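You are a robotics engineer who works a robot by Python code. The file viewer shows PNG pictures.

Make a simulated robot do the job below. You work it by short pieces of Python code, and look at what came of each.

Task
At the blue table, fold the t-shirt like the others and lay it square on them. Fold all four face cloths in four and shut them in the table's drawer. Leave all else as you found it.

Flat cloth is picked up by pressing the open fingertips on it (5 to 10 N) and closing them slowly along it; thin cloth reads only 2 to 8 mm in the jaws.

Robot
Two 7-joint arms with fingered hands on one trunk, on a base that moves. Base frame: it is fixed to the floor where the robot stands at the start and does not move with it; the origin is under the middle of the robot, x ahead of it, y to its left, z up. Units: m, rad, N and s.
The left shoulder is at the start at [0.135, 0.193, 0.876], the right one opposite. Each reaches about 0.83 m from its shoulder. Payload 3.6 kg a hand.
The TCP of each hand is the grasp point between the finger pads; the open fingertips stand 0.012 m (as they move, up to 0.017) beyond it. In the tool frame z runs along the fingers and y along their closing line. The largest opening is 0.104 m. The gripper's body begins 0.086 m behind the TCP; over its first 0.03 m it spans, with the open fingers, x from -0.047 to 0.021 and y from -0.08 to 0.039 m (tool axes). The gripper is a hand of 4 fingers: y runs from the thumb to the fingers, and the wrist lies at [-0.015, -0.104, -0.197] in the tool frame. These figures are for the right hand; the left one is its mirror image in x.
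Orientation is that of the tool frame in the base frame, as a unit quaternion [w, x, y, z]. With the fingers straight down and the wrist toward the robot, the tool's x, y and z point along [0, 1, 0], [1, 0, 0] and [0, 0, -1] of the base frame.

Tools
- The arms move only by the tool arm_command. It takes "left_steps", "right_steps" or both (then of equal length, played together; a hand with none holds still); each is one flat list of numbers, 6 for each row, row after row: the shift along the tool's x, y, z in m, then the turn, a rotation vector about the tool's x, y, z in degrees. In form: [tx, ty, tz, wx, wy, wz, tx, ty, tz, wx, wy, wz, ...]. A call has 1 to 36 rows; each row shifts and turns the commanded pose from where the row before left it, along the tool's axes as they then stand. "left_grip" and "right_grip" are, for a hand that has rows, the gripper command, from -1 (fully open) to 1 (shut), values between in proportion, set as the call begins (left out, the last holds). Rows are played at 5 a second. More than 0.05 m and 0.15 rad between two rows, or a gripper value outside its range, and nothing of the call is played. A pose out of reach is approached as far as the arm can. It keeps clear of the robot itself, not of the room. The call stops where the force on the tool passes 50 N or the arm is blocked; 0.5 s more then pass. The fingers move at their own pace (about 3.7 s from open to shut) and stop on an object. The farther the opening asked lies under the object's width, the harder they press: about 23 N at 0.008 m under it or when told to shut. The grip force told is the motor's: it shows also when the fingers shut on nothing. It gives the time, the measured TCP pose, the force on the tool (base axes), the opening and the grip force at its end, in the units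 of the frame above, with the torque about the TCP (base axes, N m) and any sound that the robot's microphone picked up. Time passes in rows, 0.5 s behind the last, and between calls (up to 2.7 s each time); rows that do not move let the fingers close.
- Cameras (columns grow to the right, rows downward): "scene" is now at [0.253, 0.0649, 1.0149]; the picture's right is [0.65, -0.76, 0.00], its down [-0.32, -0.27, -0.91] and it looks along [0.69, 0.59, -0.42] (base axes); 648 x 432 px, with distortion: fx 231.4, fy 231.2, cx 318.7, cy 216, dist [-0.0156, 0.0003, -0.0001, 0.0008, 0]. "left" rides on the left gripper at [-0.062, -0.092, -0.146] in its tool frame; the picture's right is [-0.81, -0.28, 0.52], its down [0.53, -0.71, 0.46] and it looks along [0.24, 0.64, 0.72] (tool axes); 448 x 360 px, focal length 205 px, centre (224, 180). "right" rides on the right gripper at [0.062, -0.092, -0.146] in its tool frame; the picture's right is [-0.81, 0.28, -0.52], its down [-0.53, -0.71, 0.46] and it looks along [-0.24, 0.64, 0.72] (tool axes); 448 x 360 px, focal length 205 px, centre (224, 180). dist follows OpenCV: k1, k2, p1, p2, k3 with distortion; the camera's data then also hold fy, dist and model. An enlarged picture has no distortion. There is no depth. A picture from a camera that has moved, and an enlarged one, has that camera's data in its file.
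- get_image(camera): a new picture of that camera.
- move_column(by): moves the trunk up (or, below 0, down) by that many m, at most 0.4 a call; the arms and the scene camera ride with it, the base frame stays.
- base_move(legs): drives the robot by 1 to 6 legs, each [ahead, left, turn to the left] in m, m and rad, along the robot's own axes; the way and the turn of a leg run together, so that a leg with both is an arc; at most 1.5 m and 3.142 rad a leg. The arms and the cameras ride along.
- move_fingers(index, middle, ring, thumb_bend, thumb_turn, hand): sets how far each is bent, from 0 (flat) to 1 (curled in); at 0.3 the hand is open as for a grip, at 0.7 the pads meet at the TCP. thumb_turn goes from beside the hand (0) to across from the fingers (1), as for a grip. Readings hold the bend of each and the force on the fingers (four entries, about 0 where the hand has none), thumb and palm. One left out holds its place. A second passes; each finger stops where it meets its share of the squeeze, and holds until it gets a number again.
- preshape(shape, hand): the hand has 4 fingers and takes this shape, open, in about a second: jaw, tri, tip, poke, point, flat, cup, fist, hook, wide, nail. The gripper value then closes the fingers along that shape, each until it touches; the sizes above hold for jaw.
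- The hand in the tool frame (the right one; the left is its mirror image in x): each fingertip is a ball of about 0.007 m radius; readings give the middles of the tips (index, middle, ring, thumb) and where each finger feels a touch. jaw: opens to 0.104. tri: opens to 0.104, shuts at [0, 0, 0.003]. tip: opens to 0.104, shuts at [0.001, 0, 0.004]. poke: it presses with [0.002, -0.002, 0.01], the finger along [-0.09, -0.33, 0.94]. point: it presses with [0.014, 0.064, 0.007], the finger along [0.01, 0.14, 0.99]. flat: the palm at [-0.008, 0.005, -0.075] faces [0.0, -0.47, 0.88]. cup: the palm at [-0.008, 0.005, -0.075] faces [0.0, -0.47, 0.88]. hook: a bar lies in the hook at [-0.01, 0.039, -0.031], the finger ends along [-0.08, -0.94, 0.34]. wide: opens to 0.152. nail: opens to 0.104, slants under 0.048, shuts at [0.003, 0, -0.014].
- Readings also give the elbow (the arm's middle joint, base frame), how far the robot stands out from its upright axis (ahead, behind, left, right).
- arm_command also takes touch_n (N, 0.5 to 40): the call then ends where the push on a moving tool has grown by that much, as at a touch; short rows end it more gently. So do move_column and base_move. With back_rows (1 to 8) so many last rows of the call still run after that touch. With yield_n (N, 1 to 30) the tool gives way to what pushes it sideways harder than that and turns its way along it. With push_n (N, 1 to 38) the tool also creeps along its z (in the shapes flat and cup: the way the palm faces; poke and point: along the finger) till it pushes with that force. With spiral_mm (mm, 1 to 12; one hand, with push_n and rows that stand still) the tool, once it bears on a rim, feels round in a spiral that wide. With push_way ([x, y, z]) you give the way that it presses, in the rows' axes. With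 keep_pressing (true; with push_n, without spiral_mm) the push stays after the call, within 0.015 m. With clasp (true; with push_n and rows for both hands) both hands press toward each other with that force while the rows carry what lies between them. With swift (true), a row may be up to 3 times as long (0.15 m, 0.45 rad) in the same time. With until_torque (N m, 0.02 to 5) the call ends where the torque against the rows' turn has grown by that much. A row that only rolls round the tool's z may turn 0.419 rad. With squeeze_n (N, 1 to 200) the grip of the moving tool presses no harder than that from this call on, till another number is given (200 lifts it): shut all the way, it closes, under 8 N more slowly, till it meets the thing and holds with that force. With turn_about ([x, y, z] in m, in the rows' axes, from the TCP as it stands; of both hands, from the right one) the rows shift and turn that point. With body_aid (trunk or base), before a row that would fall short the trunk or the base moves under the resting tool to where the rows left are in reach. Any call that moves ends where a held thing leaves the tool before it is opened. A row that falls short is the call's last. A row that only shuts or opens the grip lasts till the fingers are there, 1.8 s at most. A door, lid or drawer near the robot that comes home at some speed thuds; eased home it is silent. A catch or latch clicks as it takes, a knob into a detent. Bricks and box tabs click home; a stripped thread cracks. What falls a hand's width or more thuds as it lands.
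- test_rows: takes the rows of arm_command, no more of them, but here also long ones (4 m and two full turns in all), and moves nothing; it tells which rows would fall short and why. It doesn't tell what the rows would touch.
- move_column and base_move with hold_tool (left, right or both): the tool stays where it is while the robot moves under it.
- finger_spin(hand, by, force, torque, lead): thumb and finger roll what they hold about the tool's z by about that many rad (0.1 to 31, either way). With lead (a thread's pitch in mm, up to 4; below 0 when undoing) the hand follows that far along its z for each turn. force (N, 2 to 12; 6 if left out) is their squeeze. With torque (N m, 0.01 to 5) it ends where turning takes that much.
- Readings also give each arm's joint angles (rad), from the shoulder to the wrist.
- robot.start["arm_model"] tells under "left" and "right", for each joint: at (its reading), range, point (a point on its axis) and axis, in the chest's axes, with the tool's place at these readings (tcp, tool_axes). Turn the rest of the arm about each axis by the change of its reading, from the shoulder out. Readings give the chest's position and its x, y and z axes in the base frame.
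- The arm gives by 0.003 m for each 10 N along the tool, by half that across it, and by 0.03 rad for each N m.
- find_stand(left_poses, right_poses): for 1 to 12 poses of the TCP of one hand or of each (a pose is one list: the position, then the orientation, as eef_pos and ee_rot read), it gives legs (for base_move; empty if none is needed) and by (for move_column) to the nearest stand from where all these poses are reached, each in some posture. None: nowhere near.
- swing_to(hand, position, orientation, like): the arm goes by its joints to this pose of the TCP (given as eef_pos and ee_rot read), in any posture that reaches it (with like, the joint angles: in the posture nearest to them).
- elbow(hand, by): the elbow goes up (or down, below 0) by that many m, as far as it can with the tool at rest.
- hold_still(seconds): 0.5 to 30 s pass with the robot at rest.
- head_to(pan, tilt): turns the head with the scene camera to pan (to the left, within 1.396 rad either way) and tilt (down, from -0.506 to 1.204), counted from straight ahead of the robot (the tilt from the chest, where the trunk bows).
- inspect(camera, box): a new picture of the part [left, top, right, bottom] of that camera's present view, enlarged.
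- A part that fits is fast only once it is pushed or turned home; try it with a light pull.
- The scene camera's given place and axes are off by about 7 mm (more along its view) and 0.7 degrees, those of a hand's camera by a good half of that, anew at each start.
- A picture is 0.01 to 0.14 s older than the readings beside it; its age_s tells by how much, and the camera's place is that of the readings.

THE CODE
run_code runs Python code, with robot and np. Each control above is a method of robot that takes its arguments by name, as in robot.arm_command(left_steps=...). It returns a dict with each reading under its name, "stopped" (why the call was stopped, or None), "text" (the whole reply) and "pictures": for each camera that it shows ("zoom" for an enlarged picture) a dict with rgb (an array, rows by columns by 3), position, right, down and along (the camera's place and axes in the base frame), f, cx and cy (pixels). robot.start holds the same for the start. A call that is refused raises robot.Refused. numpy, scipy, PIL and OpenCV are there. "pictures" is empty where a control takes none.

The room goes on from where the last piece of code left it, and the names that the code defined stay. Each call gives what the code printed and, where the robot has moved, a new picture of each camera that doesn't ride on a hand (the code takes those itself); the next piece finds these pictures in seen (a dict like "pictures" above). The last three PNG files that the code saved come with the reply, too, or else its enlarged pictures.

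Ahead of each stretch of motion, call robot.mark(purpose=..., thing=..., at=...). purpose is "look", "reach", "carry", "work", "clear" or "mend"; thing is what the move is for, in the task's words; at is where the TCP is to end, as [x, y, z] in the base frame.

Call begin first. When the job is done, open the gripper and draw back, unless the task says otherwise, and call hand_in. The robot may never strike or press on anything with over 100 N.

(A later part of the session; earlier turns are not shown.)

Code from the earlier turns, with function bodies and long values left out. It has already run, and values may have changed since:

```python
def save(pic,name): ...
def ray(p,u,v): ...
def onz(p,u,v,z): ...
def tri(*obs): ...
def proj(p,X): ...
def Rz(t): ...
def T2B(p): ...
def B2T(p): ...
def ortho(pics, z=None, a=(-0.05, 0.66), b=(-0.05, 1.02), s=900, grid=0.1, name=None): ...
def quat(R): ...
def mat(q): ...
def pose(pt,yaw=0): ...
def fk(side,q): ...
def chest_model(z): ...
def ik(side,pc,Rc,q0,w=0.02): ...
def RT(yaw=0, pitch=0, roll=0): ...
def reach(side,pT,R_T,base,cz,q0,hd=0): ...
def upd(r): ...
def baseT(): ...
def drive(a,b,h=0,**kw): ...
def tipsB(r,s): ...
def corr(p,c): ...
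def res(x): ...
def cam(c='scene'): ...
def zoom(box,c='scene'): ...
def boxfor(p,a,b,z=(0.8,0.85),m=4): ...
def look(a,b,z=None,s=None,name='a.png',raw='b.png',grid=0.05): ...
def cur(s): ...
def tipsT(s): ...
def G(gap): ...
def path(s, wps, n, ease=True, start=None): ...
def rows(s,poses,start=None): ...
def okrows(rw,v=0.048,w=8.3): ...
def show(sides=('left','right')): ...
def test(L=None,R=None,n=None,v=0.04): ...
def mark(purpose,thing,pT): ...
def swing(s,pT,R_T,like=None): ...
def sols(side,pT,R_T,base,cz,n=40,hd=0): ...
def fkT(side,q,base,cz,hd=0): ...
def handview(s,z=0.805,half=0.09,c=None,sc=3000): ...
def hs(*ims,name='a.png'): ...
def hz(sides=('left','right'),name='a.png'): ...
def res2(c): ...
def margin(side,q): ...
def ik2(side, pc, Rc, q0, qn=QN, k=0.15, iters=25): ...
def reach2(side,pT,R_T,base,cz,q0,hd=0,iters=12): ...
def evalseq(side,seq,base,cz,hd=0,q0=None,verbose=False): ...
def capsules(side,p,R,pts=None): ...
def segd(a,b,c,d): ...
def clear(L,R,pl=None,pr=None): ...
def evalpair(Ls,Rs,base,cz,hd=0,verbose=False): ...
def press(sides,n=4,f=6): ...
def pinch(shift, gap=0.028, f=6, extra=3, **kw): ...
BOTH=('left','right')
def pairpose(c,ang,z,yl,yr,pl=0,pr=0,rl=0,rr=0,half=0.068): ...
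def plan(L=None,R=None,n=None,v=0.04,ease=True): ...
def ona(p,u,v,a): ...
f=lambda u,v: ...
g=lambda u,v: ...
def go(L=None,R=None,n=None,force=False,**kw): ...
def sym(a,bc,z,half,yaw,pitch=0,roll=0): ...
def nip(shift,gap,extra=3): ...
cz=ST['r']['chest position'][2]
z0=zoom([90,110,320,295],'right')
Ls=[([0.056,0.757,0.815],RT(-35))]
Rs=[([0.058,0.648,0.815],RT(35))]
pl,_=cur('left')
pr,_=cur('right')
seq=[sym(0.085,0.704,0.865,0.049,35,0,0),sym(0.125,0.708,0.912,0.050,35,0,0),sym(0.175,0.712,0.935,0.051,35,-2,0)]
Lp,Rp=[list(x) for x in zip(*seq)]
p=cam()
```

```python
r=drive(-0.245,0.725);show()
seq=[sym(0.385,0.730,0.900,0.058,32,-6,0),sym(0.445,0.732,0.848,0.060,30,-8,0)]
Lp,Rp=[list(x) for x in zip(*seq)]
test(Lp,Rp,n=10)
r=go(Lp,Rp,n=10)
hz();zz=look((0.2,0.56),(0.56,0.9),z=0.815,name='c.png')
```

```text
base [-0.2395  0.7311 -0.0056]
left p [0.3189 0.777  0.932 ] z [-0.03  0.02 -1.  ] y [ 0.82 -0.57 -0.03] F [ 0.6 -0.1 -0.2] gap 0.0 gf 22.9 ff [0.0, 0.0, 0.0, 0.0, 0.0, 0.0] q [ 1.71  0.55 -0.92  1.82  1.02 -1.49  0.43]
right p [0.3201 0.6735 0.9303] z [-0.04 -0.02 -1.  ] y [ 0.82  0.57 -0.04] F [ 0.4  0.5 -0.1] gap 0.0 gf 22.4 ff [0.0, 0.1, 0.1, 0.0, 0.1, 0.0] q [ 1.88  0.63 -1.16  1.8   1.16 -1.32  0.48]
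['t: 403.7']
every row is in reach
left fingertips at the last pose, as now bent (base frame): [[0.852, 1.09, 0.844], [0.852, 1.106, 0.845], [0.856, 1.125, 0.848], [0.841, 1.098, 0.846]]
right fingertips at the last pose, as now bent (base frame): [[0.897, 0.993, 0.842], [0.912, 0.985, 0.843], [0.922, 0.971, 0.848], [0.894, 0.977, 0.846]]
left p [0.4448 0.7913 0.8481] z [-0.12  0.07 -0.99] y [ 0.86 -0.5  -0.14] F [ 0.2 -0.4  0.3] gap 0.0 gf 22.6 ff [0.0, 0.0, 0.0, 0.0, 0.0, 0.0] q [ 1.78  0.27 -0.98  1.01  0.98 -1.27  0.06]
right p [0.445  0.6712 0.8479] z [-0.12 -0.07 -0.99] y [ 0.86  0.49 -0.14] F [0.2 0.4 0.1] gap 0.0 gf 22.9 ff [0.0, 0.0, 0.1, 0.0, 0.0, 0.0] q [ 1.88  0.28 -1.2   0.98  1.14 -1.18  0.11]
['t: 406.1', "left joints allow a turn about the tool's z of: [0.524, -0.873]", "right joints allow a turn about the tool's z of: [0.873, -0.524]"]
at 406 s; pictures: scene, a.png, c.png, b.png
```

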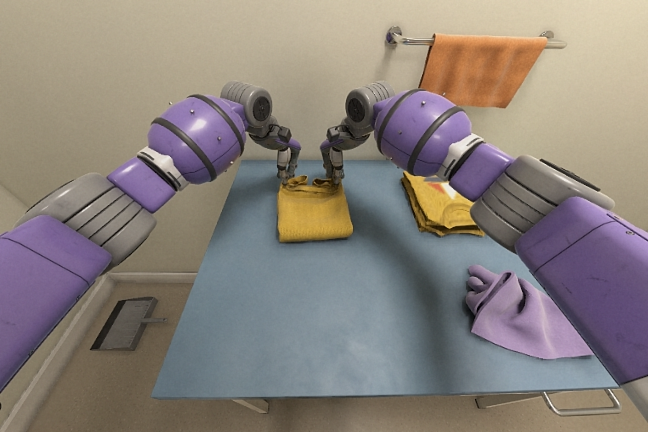

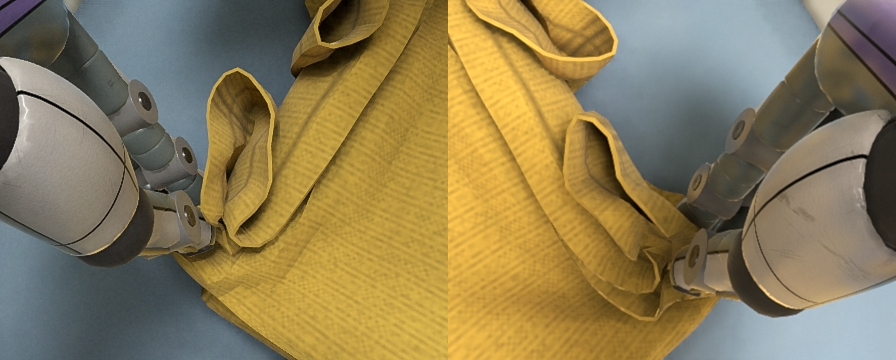

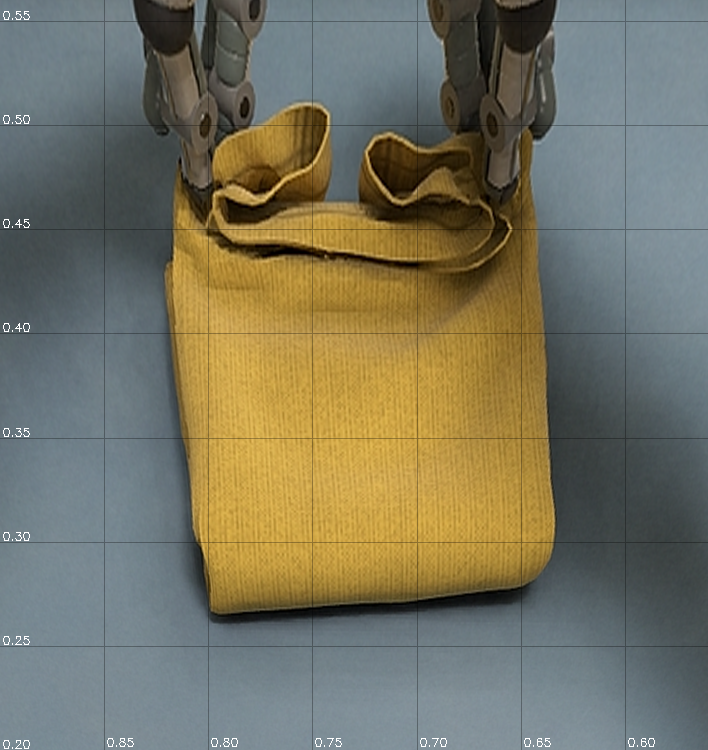

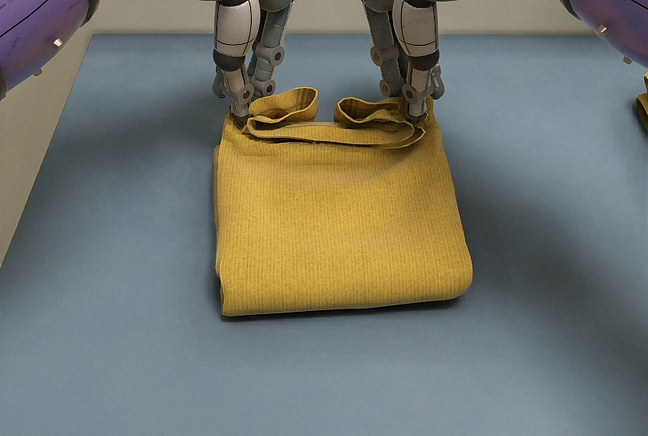

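```python
seq=[sym(0.457,0.732,0.846,0.058,30,0,0),sym(0.476,0.732,0.844,0.055,30,8,0),sym(0.530,0.733,0.842,0.053,30,16,0),sym(0.515,0.733,0.895,0.062,30,16,0)]
Lp,Rp=[[(*w,t) for w,t in zip(x,[1,2,3.3,4.1])] for x in zip(*seq)]
test(Lp,Rp,n=17)
r=go(Lp,Rp,n=17,ease=False,lg=G(0.034),rg=G(0.034))
hz();zz=look((0.2,0.56),(0.56,0.9),z=0.818,name='c.png')
```

```text
every row is in reach
left fingertips at the last pose, as now bent (base frame): [[0.917, 1.122, 0.892], [0.916, 1.137, 0.892], [0.919, 1.157, 0.895], [0.906, 1.129, 0.888]]
right fingertips at the last pose, as now bent (base frame): [[0.963, 1.022, 0.891], [0.977, 1.013, 0.893], [0.986, 0.998, 0.895], [0.96, 1.006, 0.888]]
left p [0.5149 0.7953 0.895 ] z [ 0.24 -0.13 -0.96] y [ 0.84 -0.48  0.27] F [ 0.3 -0.1 -0.1] gap 0.0337 gf 0.1 ff [0.1, 0.1, 0.0, 0.0, 0.0, 0.1] q [ 1.74  0.33 -0.88  1.03  0.97 -0.88 -0.03]
right p [0.515  0.6716 0.8949] z [ 0.24  0.14 -0.96] y [0.83 0.48 0.28] F [0.2 0.5 0.4] gap 0.0352 gf 0.0 ff [0.0, 0.1, 0.1, 0.1, 0.1, 0.0] q [ 1.85  0.35 -1.13  1.    1.12 -0.77  0.05]
['t: 410.3', "left joints allow a turn about the tool's z of: [0.524, -1.571]", "right joints allow a turn about the tool's z of: [1.571, -0.524]"]
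at 410 s; pictures: scene, a.png, c.png, b.png
```

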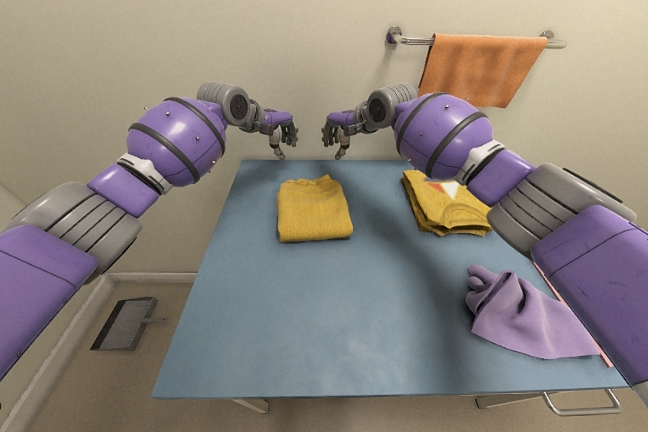

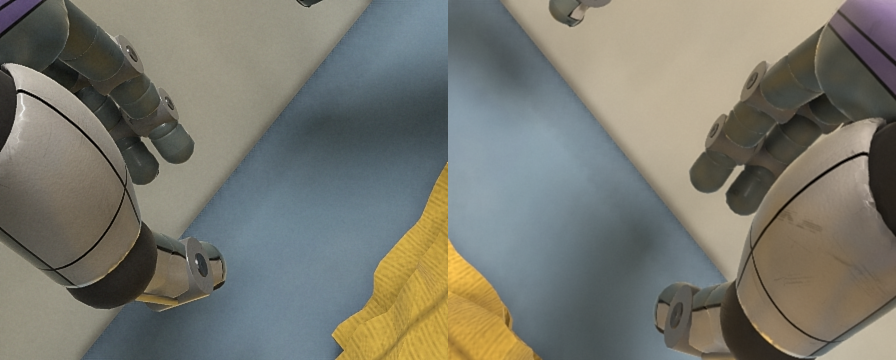

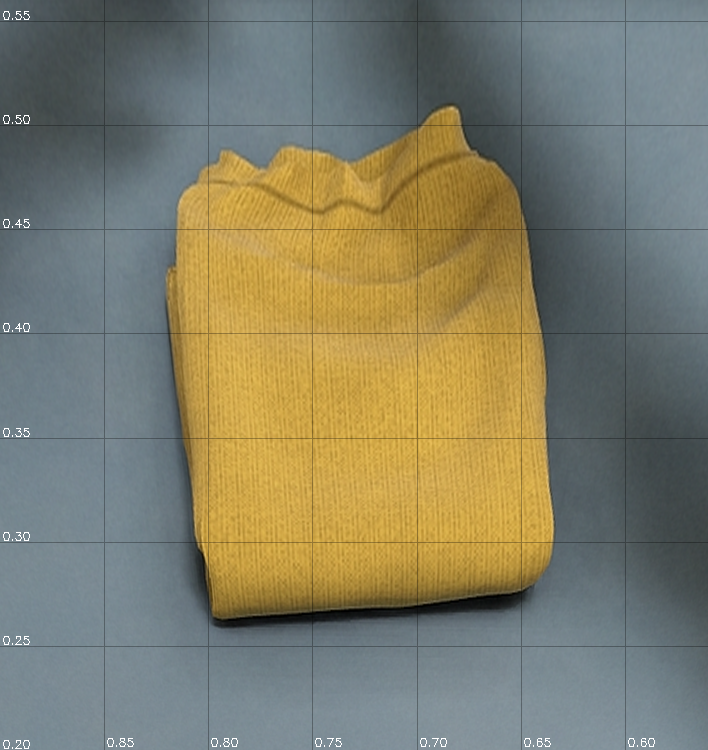

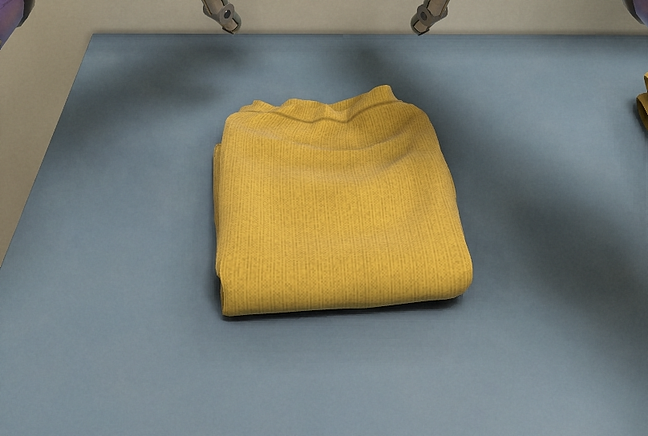

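```python
mark('reach','the folded t-shirt',[0.288,0.717,0.82])
Lp=[([0.40,0.787,0.905],RT(-24,12,-3)),([0.283,0.777,0.87],RT(-17,9,-5))];Rp=[([0.405,0.662,0.905],RT(29,12,3)),([0.294,0.657,0.87],RT(26,9,5))]
print(clear(Lp[-1],Rp[-1]));test(Lp,Rp)
r=go(Lp,Rp,lg=G(0.04),rg=G(0.04))
hs(handview('left',z=0.812,half=0.07,sc=3500),handview('right',z=0.812,half=0.07,sc=3500))
```

```text
0.057152894626589526
every row is in reach
left fingertips at the last pose, as now bent (base frame): [[0.735, 1.016, 0.871], [0.733, 1.033, 0.869], [0.731, 1.049, 0.871], [0.686, 1.017, 0.863]]
right fingertips at the last pose, as now bent (base frame): [[0.779, 0.936, 0.87], [0.792, 0.925, 0.869], [0.804, 0.914, 0.87], [0.752, 0.895, 0.863]]
left p [0.283  0.7772 0.8704] z [ 0.12 -0.13 -0.98] y [ 0.94 -0.29  0.16] F [ 0.3 -0.   0.1] gap 0.0387 gf 0.1 ff [0.1, 0.0, 0.0, 0.0, 0.1, 0.0] q [ 1.39  0.64 -0.9   2.15  0.57 -1.4   0.86]
right p [0.2941 0.6565 0.8697] z [ 0.11  0.14 -0.98] y [0.89 0.43 0.16] F [-0.2  0.5  0.5] gap 0.0399 gf 0.1 ff [0.0, 0.1, 0.0, 0.1, 0.0, 0.0] q [ 1.6   0.82 -1.12  2.08  0.8  -1.1   0.77]
['t: 412.8', "left joints allow a turn about the tool's z of: [3.84, -1.92]", "right joints allow a turn about the tool's z of: [2.269, -3.491]"]
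at 413 s; pictures: scene, a.png
```

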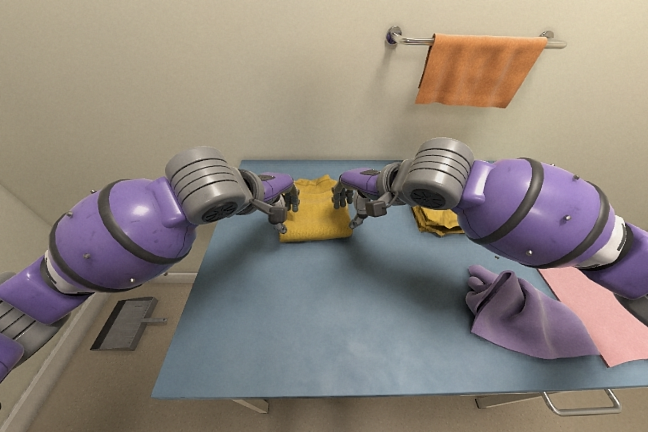

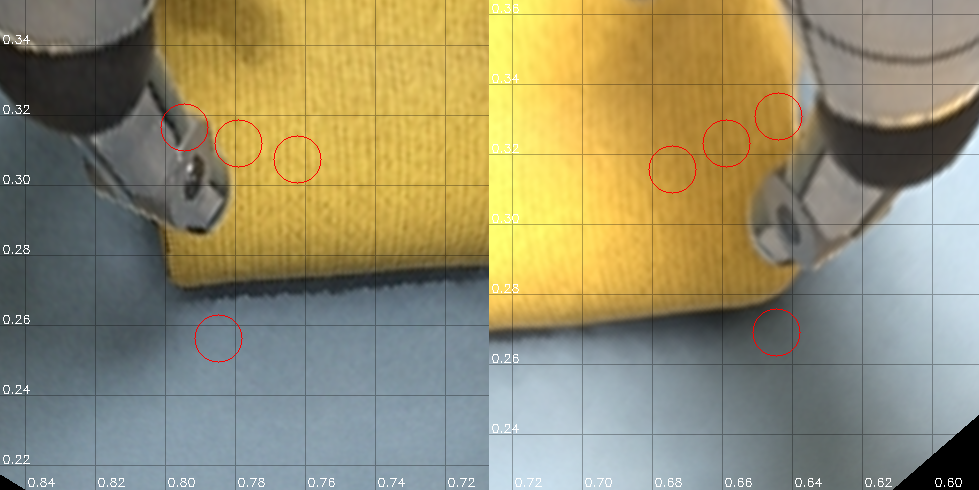

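```python
import inspect as _i
show()
```

```text
left p [0.283  0.7772 0.8704] z [ 0.12 -0.13 -0.98] y [ 0.94 -0.29  0.16] F [ 0.3 -0.   0.1] gap 0.0387 gf 0.1 ff [0.1, 0.0, 0.0, 0.0, 0.1, 0.0] q [ 1.39  0.64 -0.9   2.15  0.57 -1.4   0.86]
right p [0.2941 0.6565 0.8697] z [ 0.11  0.14 -0.98] y [0.89 0.43 0.16] F [-0.2  0.5  0.5] gap 0.0399 gf 0.1 ff [0.0, 0.1, 0.0, 0.1, 0.0, 0.0] q [ 1.6   0.82 -1.12  2.08  0.8  -1.1   0.77]
['t: 412.8', "left joints allow a turn about the tool's z of: [3.84, -1.92]", "right joints allow a turn about the tool's z of: [2.269, -3.491]"]
at 413 s; pictures: none, as the robot has not moved
```

```python
look((0.15,0.6),(0.5,0.95),0.81,name='a.png',raw='b.png')
hz(name='c.png')
```

```text
at 413 s; pictures: a.png, b.png, c.png
```

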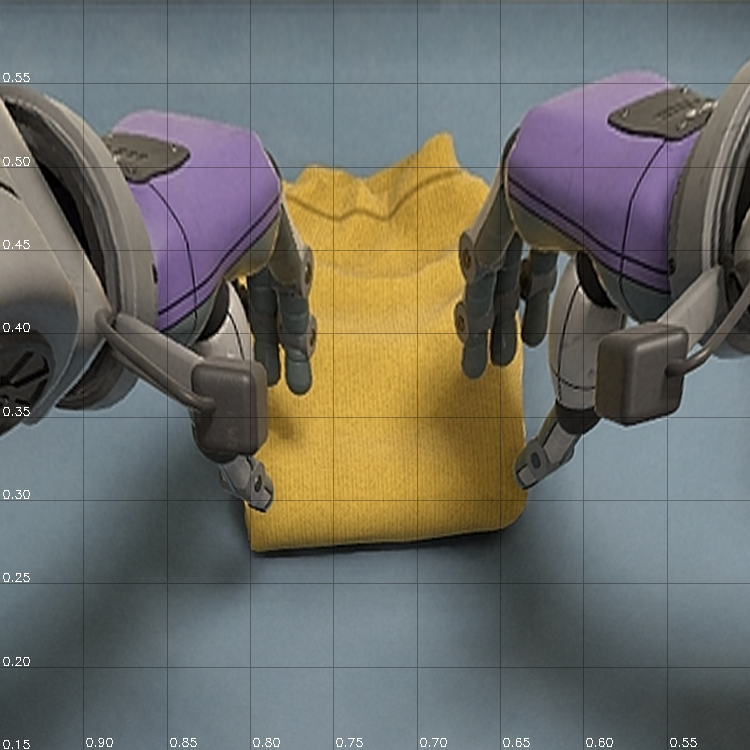

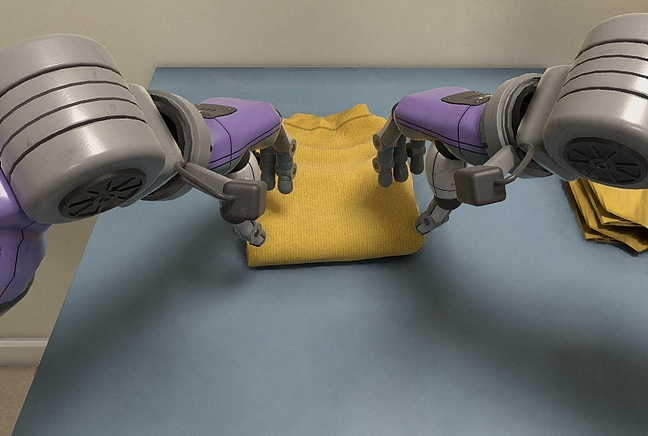

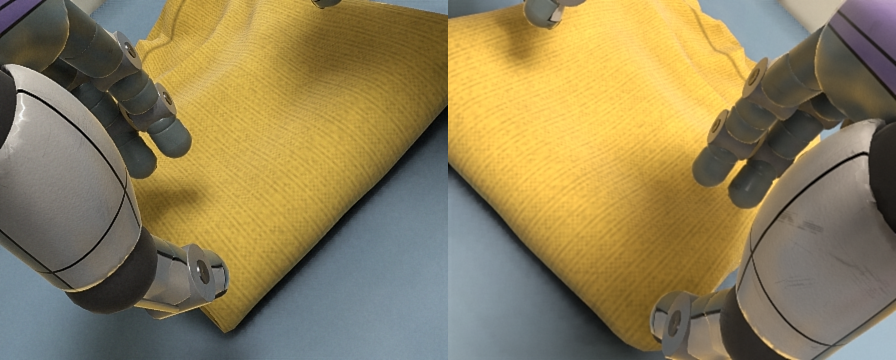

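```python
mark('reach','t-shirt',(0.29,0.72,0.82))
RL=RT(-17,9,-5);RR=RT(26,9,5)
go([((0.287,0.776,0.826),RL)],[((0.293,0.661,0.826),RR)],n=4)
press(BOTH,6,7)
pinch({'left':0.6,'right':0.6},gap=0.04,f=7)
hz(name='c.png')
```

```text
left p [0.2868 0.7759 0.8253] z [ 0.12 -0.13 -0.98] y [ 0.94 -0.29  0.16] F [0.4 0.  0.5] gap 0.0387 gf 0.0 ff [0.0, 0.1, 0.0, 0.0, 0.1, 0.1] q [ 1.32  0.65 -0.96  2.09  0.48 -1.29  0.87]
right p [0.2931 0.6614 0.8266] z [ 0.1   0.15 -0.98] y [0.89 0.44 0.15] F [-0.2  0.2  0.4] gap 0.0399 gf 0.0 ff [0.1, 0.0, 0.1, 0.0, 0.0, 0.1] q [ 1.51  0.81 -1.15  2.03  0.71 -1.02  0.78]
['t: 414.0', "left joints allow a turn about the tool's z of: [3.665, -0.873]", "right joints allow a turn about the tool's z of: [2.269, -3.491]"]
left p [0.2885 0.7749 0.8164] z [ 0.13 -0.13 -0.98] y [ 0.94 -0.29  0.16] F [-0.2  0.8  5.7] gap 0.0395 gf 0.0 ff [0.1, 0.0, 0.1, 0.0, 1.9, 0.0] q [ 1.3   0.64 -0.96  2.07  0.46 -1.26  0.86]
right p [0.2939 0.6634 0.8167] z [ 0.1   0.15 -0.98] y [0.89 0.43 0.16] F [-0.8 -0.5  5.4] gap 0.0401 gf 0.0 ff [0.1, 0.0, 0.0, 0.0, 2.1, 0.0] q [ 1.49  0.8  -1.16  2.02  0.69 -1.    0.78]
['t: 415.7', "left joints allow a turn about the tool's z of: [3.665, -1.047]", "right joints allow a turn about the tool's z of: [2.269, -3.491]"]
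left p [0.2999 0.7703 0.8182] z [ 0.13 -0.13 -0.98] y [ 0.94 -0.29  0.16] F [-0.1 -0.8  7.2] gap 0.0009 gf 23.2 ff [0.0, 0.0, 0.2, 0.0, 0.0, 0.0] q [ 1.32  0.62 -0.96  2.03  0.47 -1.25  0.85]
right p [0.3045 0.669  0.8179] z [ 0.1   0.16 -0.98] y [0.89 0.43 0.16] F [-0.7  1.1  6.9] gap 0.0022 gf 22.4 ff [0.1, 0.1, 0.1, 0.0, 0.0, 0.0] q [ 1.5   0.76 -1.16  1.97  0.7  -1.    0.76]
['t: 418.6', "left joints allow a turn about the tool's z of: [3.665, -1.047]", "right joints allow a turn about the tool's z of: [2.443, -3.316]"]
at 419 s; pictures: scene, c.png
```

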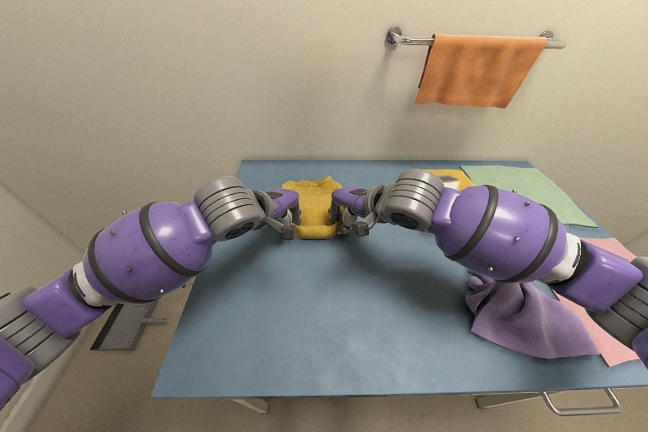

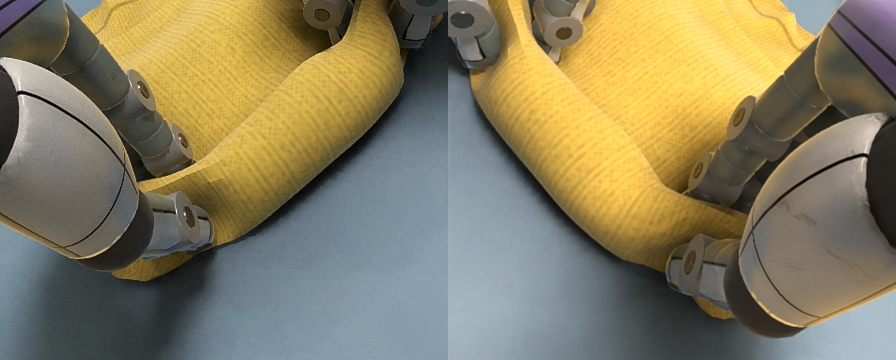

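```python
mark('carry','t-shirt',(0.33,0.72,0.93))
go([((0.305,0.773,0.85),RL),((0.33,0.776,0.93),RT(-19,9,-5))],[((0.309,0.667,0.85),RR),((0.333,0.665,0.93),RT(24,9,5))],n=8)
look((0.15,0.6),(0.5,0.95),0.85,name='a.png',raw='b.png')
hz(name='c.png')
```

```text
left p [0.331  0.7761 0.9258] z [ 0.11 -0.13 -0.98] y [ 0.94 -0.32  0.15] F [ 0.2 -0.8 -0.2] gap 0.0008 gf 23.7 ff [0.0, 0.1, 0.0, 0.0, 0.0, 0.1] q [ 1.56  0.57 -0.85  1.96  0.73 -1.43  0.73]
right p [0.3339 0.6655 0.9253] z [ 0.1   0.14 -0.98] y [0.9  0.4  0.15] F [-0.4  1.1 -0.2] gap 0.0019 gf 23.1 ff [0.0, 0.1, 0.0, 0.0, 0.0, 0.0] q [ 1.73  0.72 -1.07  1.93  0.92 -1.21  0.72]
['t: 420.7', "left joints allow a turn about the tool's z of: [3.316, -2.443]", "right joints allow a turn about the tool's z of: [2.618, -3.142]"]
at 421 s; pictures: scene, a.png, b.png, c.png
```

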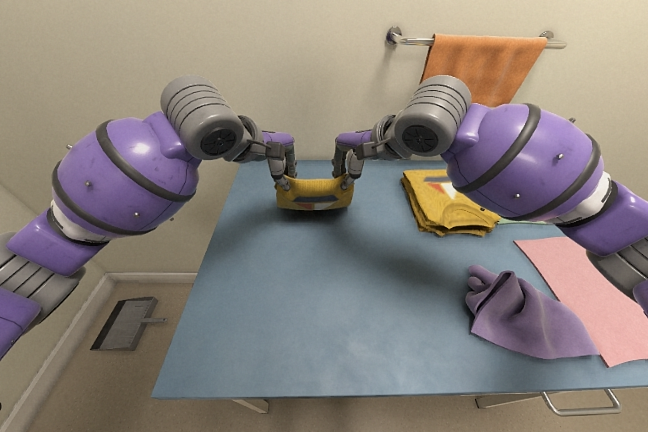

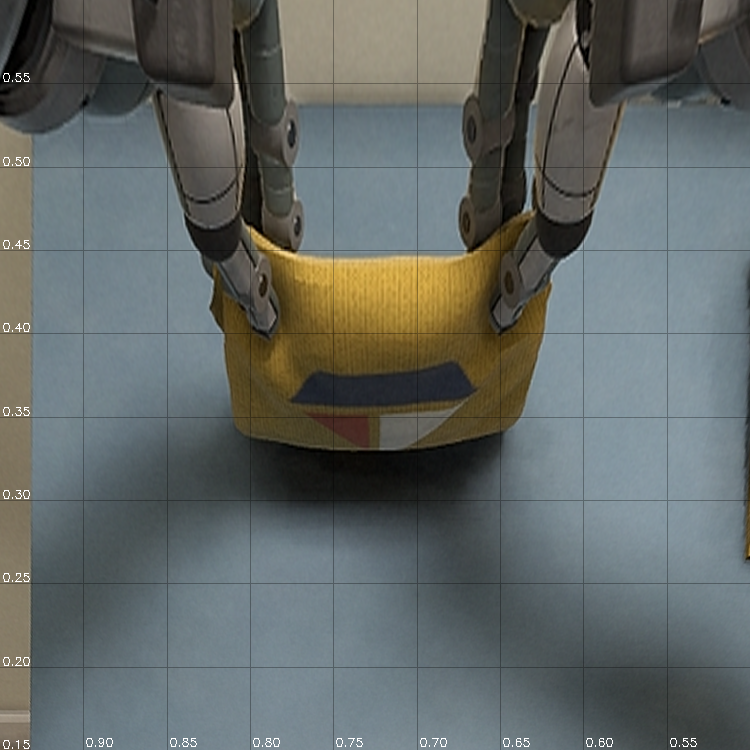

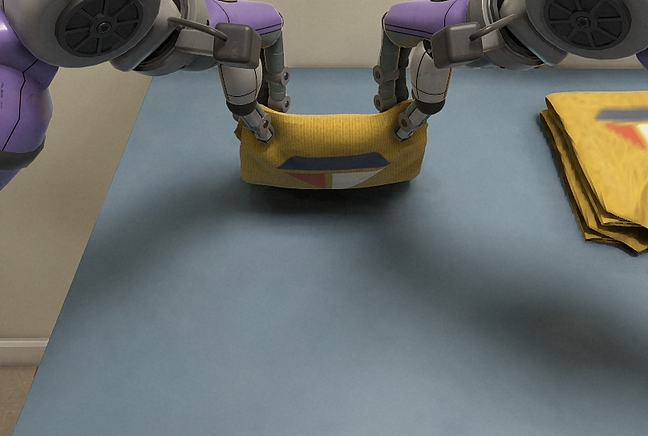

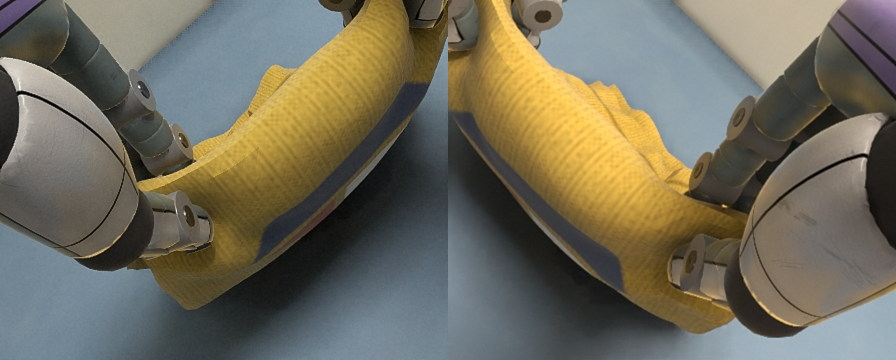

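```python
RL2=RT(-21,12,-5);RR2=RT(22,12,5)
Lw=[((0.33,0.781,1.02),RL2),((0.285,0.787,1.09),RL2)];Rw=[((0.331,0.670,1.02),RR2),((0.285,0.675,1.09),RR2)]
print(evalpair([(np.array(w[0]),w[1]) for w in Lw],[(np.array(w[0]),w[1]) for w in Rw],(-0.2395,0.731),1.114))
test(Lw,Rw,n=9)
```

```text
(0.45, 0.45, [0.053, 0.054])
every row is in reach
left fingertips at the last pose, as now bent (base frame): [[0.717, 1.024, 1.087], [0.72, 1.041, 1.089], [0.71, 1.058, 1.088], [0.699, 1.028, 1.084]]
right fingertips at the last pose, as now bent (base frame): [[0.753, 0.939, 1.088], [0.766, 0.927, 1.088], [0.775, 0.91, 1.087], [0.744, 0.921, 1.085]]
at 421 s; pictures: scene
```

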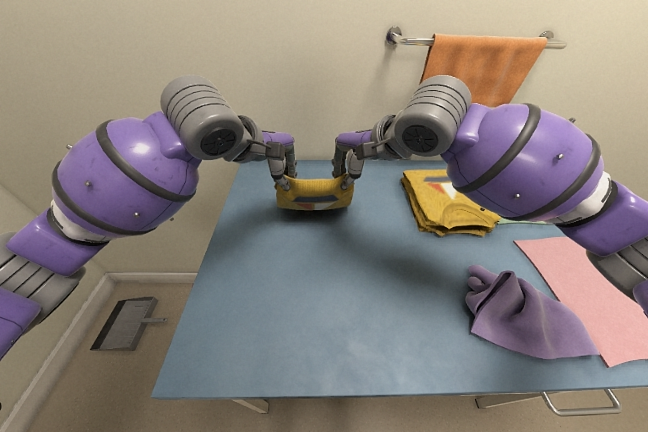

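```python
mark('carry','t-shirt',(0.285,0.73,1.09))
go(Lw,Rw,n=10)
p=cam();z=zoom([220,60,420,260]);save(z,'b.png')
hz(name='c.png')
```

```text
left p [0.2849 0.7875 1.0892] z [ 0.16 -0.15 -0.98] y [ 0.91 -0.35  0.2 ] F [ 0.3 -1.1 -0.1] gap 0.0008 gf 22.8 ff [0.1, 0.0, 0.0, 0.0, 0.1, 0.0] q [ 1.87  0.56 -0.68  2.05  1.03 -1.73  0.78]
right p [0.2852 0.6756 1.0901] z [ 0.15  0.15 -0.98] y [0.91 0.37 0.2 ] F [-0.3  1.3 -0.1] gap 0.001 gf 22.8 ff [0.0, 0.0, 0.0, 0.1, 0.0, 0.0] q [ 2.05  0.66 -0.92  2.03  1.15 -1.54  0.86]
['t: 423.4', "left joints allow a turn about the tool's z of: [3.316, -2.793]", "right joints allow a turn about the tool's z of: [2.793, -3.316]"]
at 424 s; pictures: scene, b.png, c.png
```

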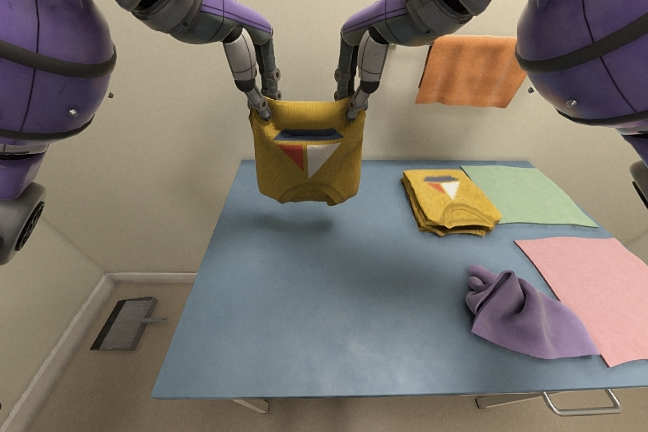

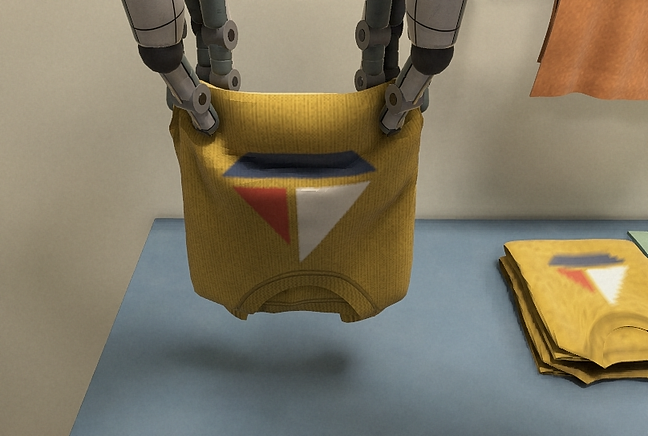

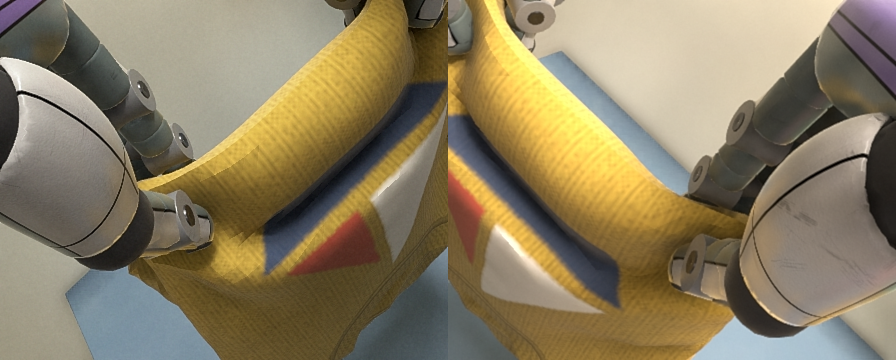

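```python
mark('carry','t-shirt',(0.30,0.379,1.09))
drive(-0.225,0.377)
show()
p=cam();z=zoom([220,60,420,260]);save(z,'b.png')
hz(name='c.png')
```

```text
base [-0.2271  0.3722 -0.0056]
left p [0.2988 0.4311 1.09  ] z [ 0.16 -0.15 -0.98] y [ 0.92 -0.35  0.2 ] F [ 0.3 -1.1  0. ] gap 0.0008 gf 23.4 ff [0.0, 0.0, 0.0, 0.0, 0.0, 0.1] q [ 1.88  0.55 -0.68  2.05  1.03 -1.74  0.78]
right p [0.2995 0.3193 1.0897] z [ 0.15  0.16 -0.98] y [0.91 0.37 0.2 ] F [-0.3  1.4 -0.1] gap 0.001 gf 22.8 ff [0.0, 0.0, 0.1, 0.1, 0.1, 0.0] q [ 2.05  0.66 -0.92  2.03  1.15 -1.54  0.86]
['t: 427.7']
at 428 s; pictures: scene, b.png, c.png
```

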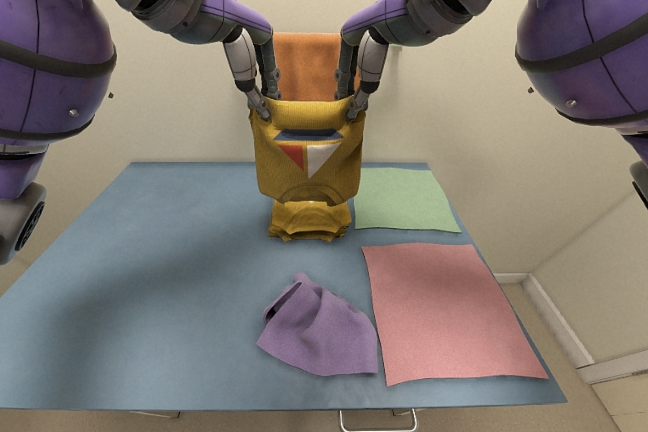

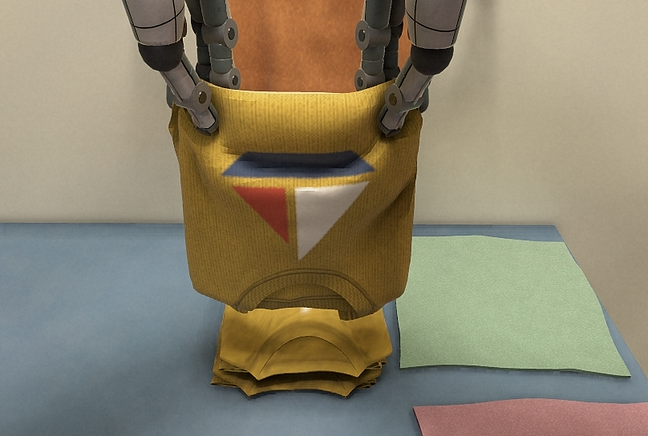

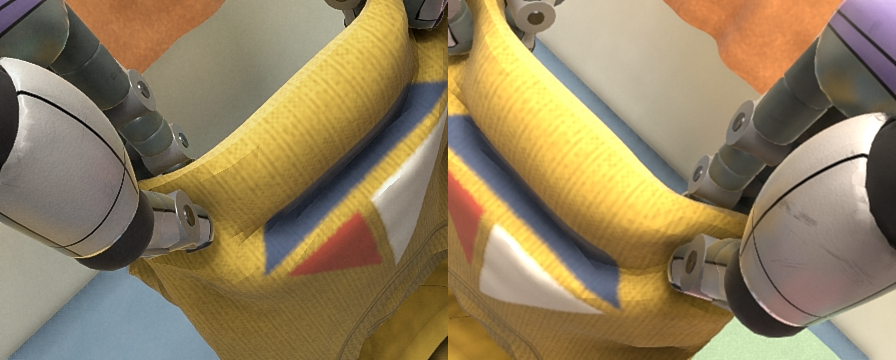

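```python
zs=zoom([250,160,370,250]);zl=zoom([300,220,448,360],'left');zr=zoom([0,220,148,360],'right')
save(zs,'a.png');hs(zl['rgb'],zr['rgb'],name='b.png');print(zs['rgb'].shape,zl['rgb'].shape)
```

```text
(436, 648, 3) (360, 448, 3)
at 431 s; pictures: a.png, b.png
```

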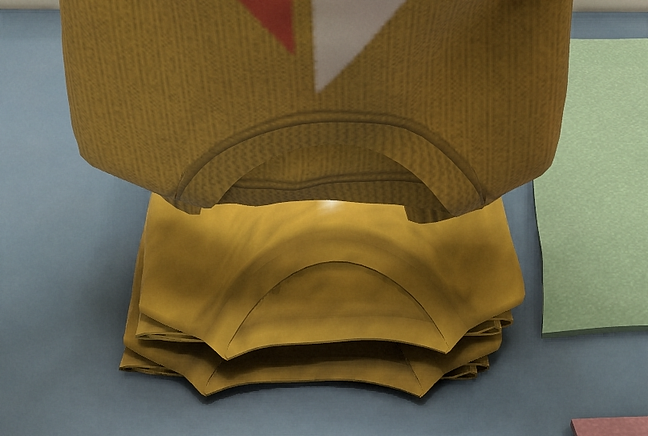

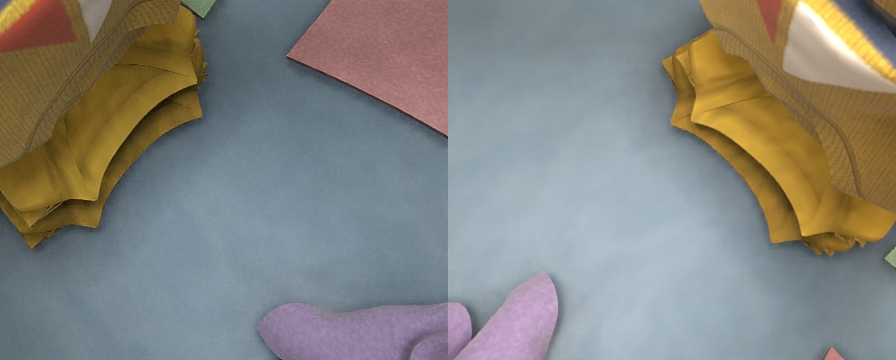

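```python
print('hang L',tri((zs,172,202),(zl,24,152)))
print('hang R',tri((zs,487,205),(zr,412,193)))
print('model L tip',tri((zs,227,359),(zl,97,201),(zr,692-448,121)))
print('model R tip',tri((zs,447,353),(zl,196,85),(zr,803-448,235)))
print('low L tip',tri((zs,206,396),(zl,98,227),(zr,672-448,125)))
print('low R tip',tri((zs,421,397),(zl,201,116),(zr,771-448,242)))
print(cur('left')[0],cur('right')[0])
```

```text
hang L (array([0.8638, 0.7128, 0.913 ]), [0.0025, 0.0025])
hang R (array([0.904 , 0.5979, 0.9187]), [0.0019, 0.0019])
model L tip (array([0.8549, 0.6926, 0.8323]), [0.0004, 0.0015, 0.0016])
model R tip (array([0.8984, 0.6043, 0.8301]), [0.0003, 0.0012, 0.0012])
low L tip (array([0.8476, 0.7012, 0.8103]), [0.0006, 0.0017, 0.0014])
low R tip (array([0.8862, 0.6108, 0.8101]), [0.0009, 0.0023, 0.0016])
[0.2988 0.4311 1.09  ] [0.2995 0.3193 1.0897]
at 431 s; pictures: none, as the robot has not moved
```

```python
for n,x in [('hangL',[0.8638,0.7128,0.913]),('hangR',[0.904,0.5979,0.9187]),('mL',[0.8549,0.6926,0.8323]),('mR',[0.8984,0.6043,0.8301]),('lowL',[0.8476,0.7012,0.8103]),('lowR',[0.8862,0.6108,0.8101])]:
    print(n,B2T(np.array(x)).round(4))
```

```text
hangL [0.3028 0.4343 0.913 ]
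hangR [0.2942 0.3128 0.9187]
mL [0.2867 0.4192 0.8323]
mR [0.2916 0.3209 0.8301]
lowL [0.2834 0.43   0.8103]
lowR [0.283  0.3317 0.8101]
at 431 s; pictures: none, as the robot has not moved
```

```python
def pr(a,z,bc=0.376,half=0.056,ang=1.5,pit=10):
    da=half*np.sin(np.radians(ang))
    return ((a-da,bc+half,z),RT(-21+ang,pit,-5)),((a+da,bc-half,z),RT(22+ang,pit,5))
W=[pr(0.265,1.062,pit=12),pr(0.284,1.028,pit=12),pr(0.352,0.985),pr(0.425,0.925,pit=8)]
Lw=[w[0] for w in W];Rw=[w[1] for w in W]
mark('carry','t-shirt',(0.485,0.376,0.868))
go(Lw,Rw,n=16)
look((0.2,0.6),(0.2,0.56),0.845,name='a.png',raw='b.png')
hz(name='c.png')
```

```text
left p [0.4233 0.4327 0.925 ] z [ 0.1  -0.13 -0.99] y [ 0.93 -0.34  0.14] F [-0.  -0.9  0.1] gap 0.0007 gf 23.4 ff [0.0, 0.0, 0.1, 0.0, 0.0, 0.0] q [ 1.64  0.47 -0.83  1.6   0.8  -1.3   0.49]
right p [0.4264 0.3211 0.9255] z [ 0.1   0.14 -0.99] y [0.91 0.4  0.14] F [-0.4  1.5  0.3] gap 0.0009 gf 22.9 ff [0.0, 0.0, 0.0, 0.0, 0.1, 0.0] q [ 1.8   0.54 -1.07  1.55  0.96 -1.13  0.52]
['t: 434.9', "left joints allow a turn about the tool's z of: [1.571, -2.094]", "right joints allow a turn about the tool's z of: [2.094, -1.396]"]
at 436 s; pictures: scene, a.png, b.png, c.png
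```

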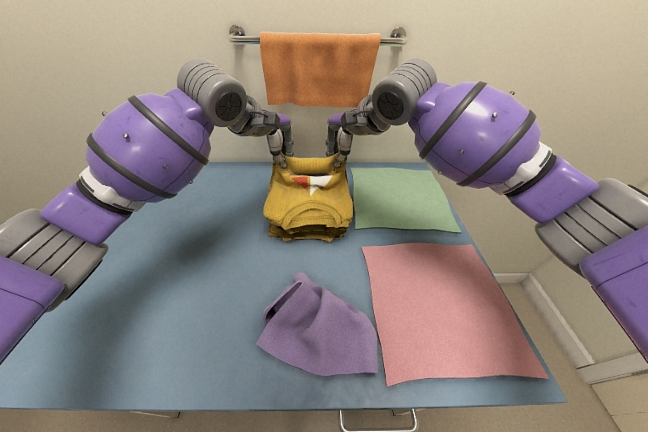

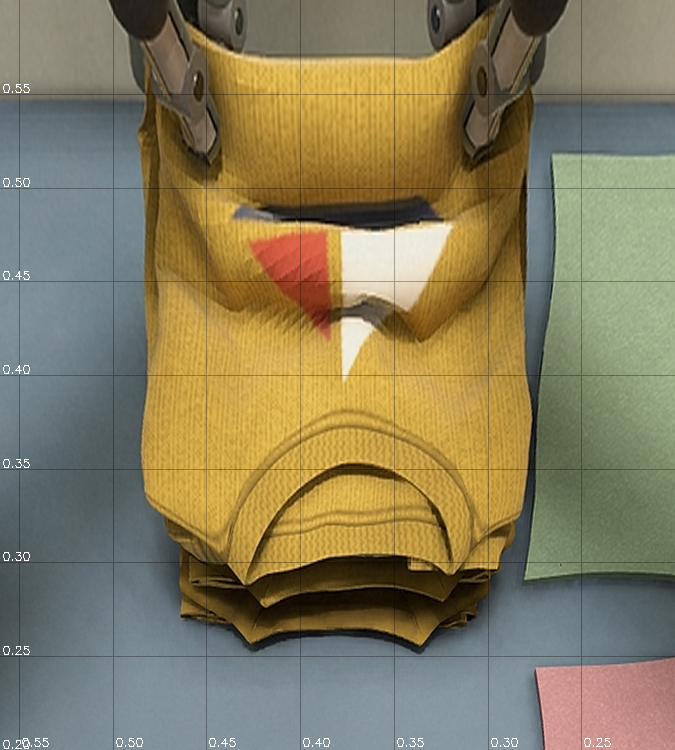

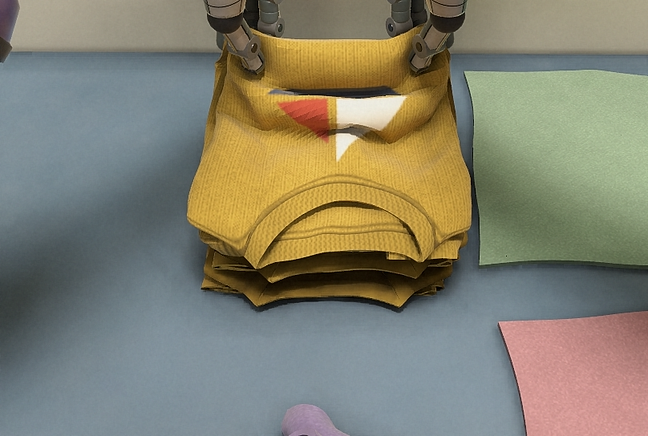

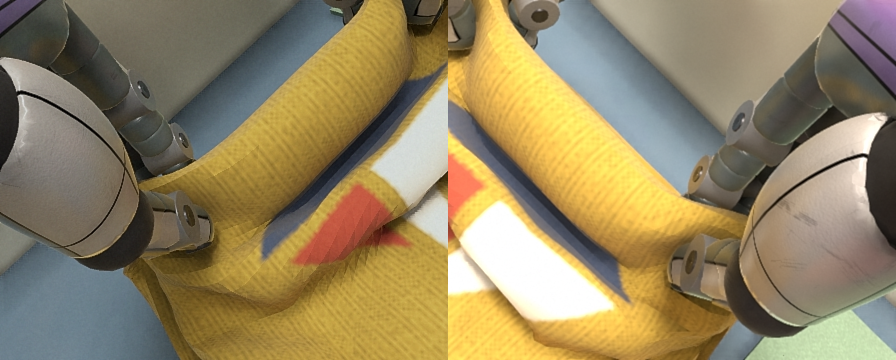

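```python
W=[pr(0.465,0.900,pit=6),pr(0.492,0.872,pit=4)]
Lw=[w[0] for w in W];Rw=[w[1] for w in W]
go(Lw,Rw,n=7)
look((0.2,0.6),(0.2,0.56),0.855,name='a.png',raw='b.png')
hz(name='c.png')
```

```text
left p [0.4908 0.4321 0.8726] z [ 0.04 -0.1  -0.99] y [ 0.94 -0.33  0.07] F [-0.1 -1.4  0.4] gap 0.0007 gf 22.4 ff [0.0, 0.0, 0.0, 0.0, 0.1, 0.1] q [ 1.71  0.29 -0.86  1.1   0.83 -1.13  0.27]
right p [0.4931 0.3197 0.8719] z [ 0.02  0.11 -0.99] y [0.92 0.39 0.06] F [-0.6  2.1  0.8] gap 0.0009 gf 23.4 ff [0.1, 0.0, 0.1, 0.0, 0.0, 0.0] q [ 1.83  0.32 -1.08  1.02  1.05 -1.02  0.23]
['t: 440.3', "left joints allow a turn about the tool's z of: [0.698, -1.396]", "right joints allow a turn about the tool's z of: [1.396, -0.524]"]
at 441 s; pictures: scene, a.png, b.png, c.png
```

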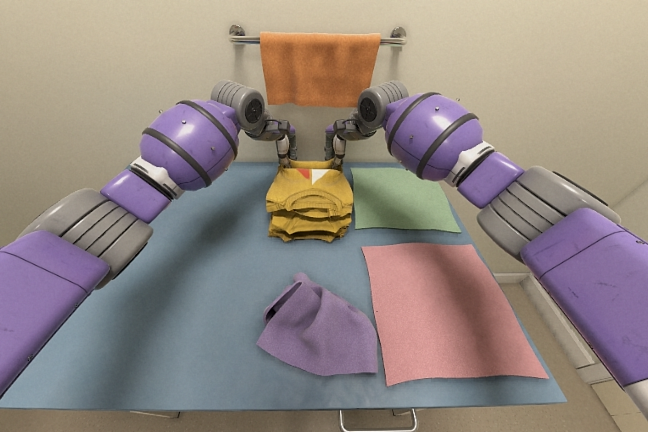

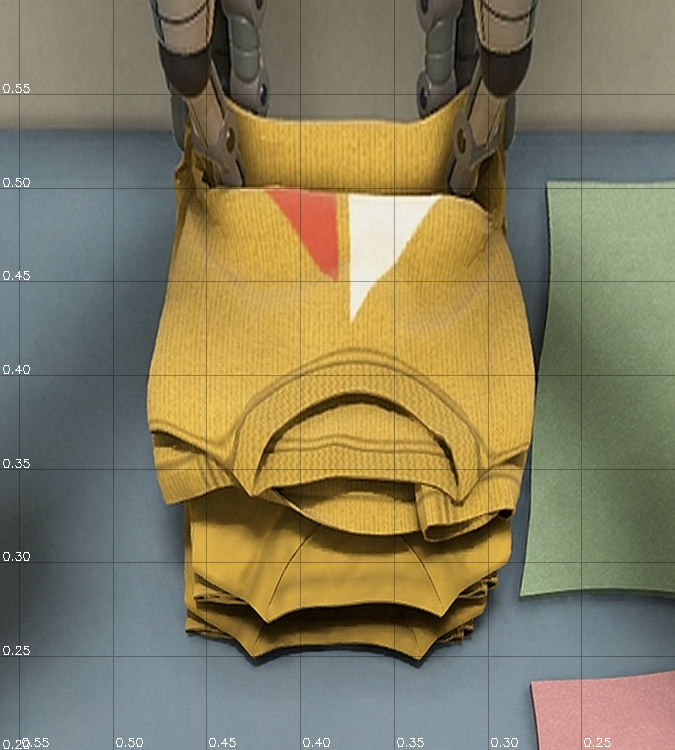

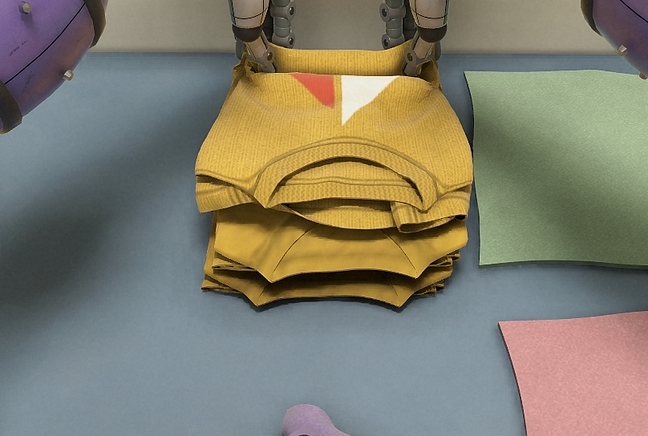

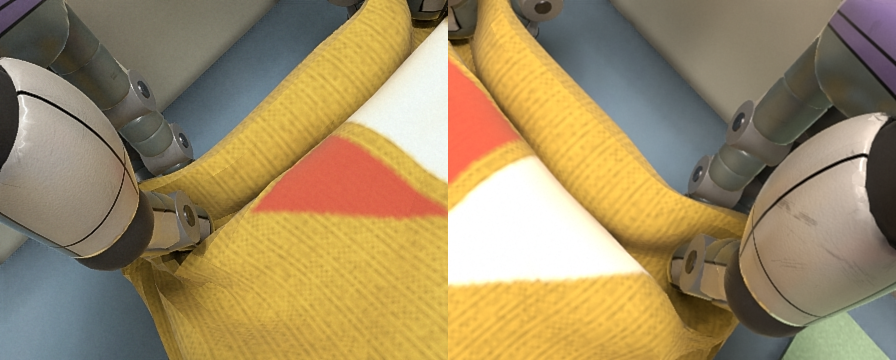

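```python
mark('mend','t-shirt',(0.455,0.376,0.878))
W=[pr(0.44,0.925,pit=6),pr(0.375,0.995,pit=10),pr(0.315,1.05,pit=12),pr(0.272,1.06,pit=12)]
go([w[0] for w in W],[w[1] for w in W],n=13)
z=zoom([220,80,420,260]);save(z,'b.png')
```

```text
left p [0.271 0.432 1.06 ] z [ 0.16 -0.15 -0.97] y [ 0.92 -0.32  0.21] F [ 0.2 -1.  -0.1] gap 0.0007 gf 23.4 ff [0.1, 0.0, 0.0, 0.1, 0.0, 0.0] q [ 1.79  0.6  -0.69  2.2   0.99 -1.75  0.88]
right p [0.2737 0.3195 1.059 ] z [ 0.16  0.16 -0.97] y [0.9  0.39 0.21] F [-0.1  1.1 -0.2] gap 0.0009 gf 22.2 ff [0.0, 0.1, 0.0, 0.0, 0.0, 0.1] q [ 1.97  0.73 -0.92  2.18  1.12 -1.51  0.92]
['t: 444.5', "left joints allow a turn about the tool's z of: [3.665, -2.443]", "right joints allow a turn about the tool's z of: [2.618, -3.665]"]
at 445 s; pictures: scene, b.png
```

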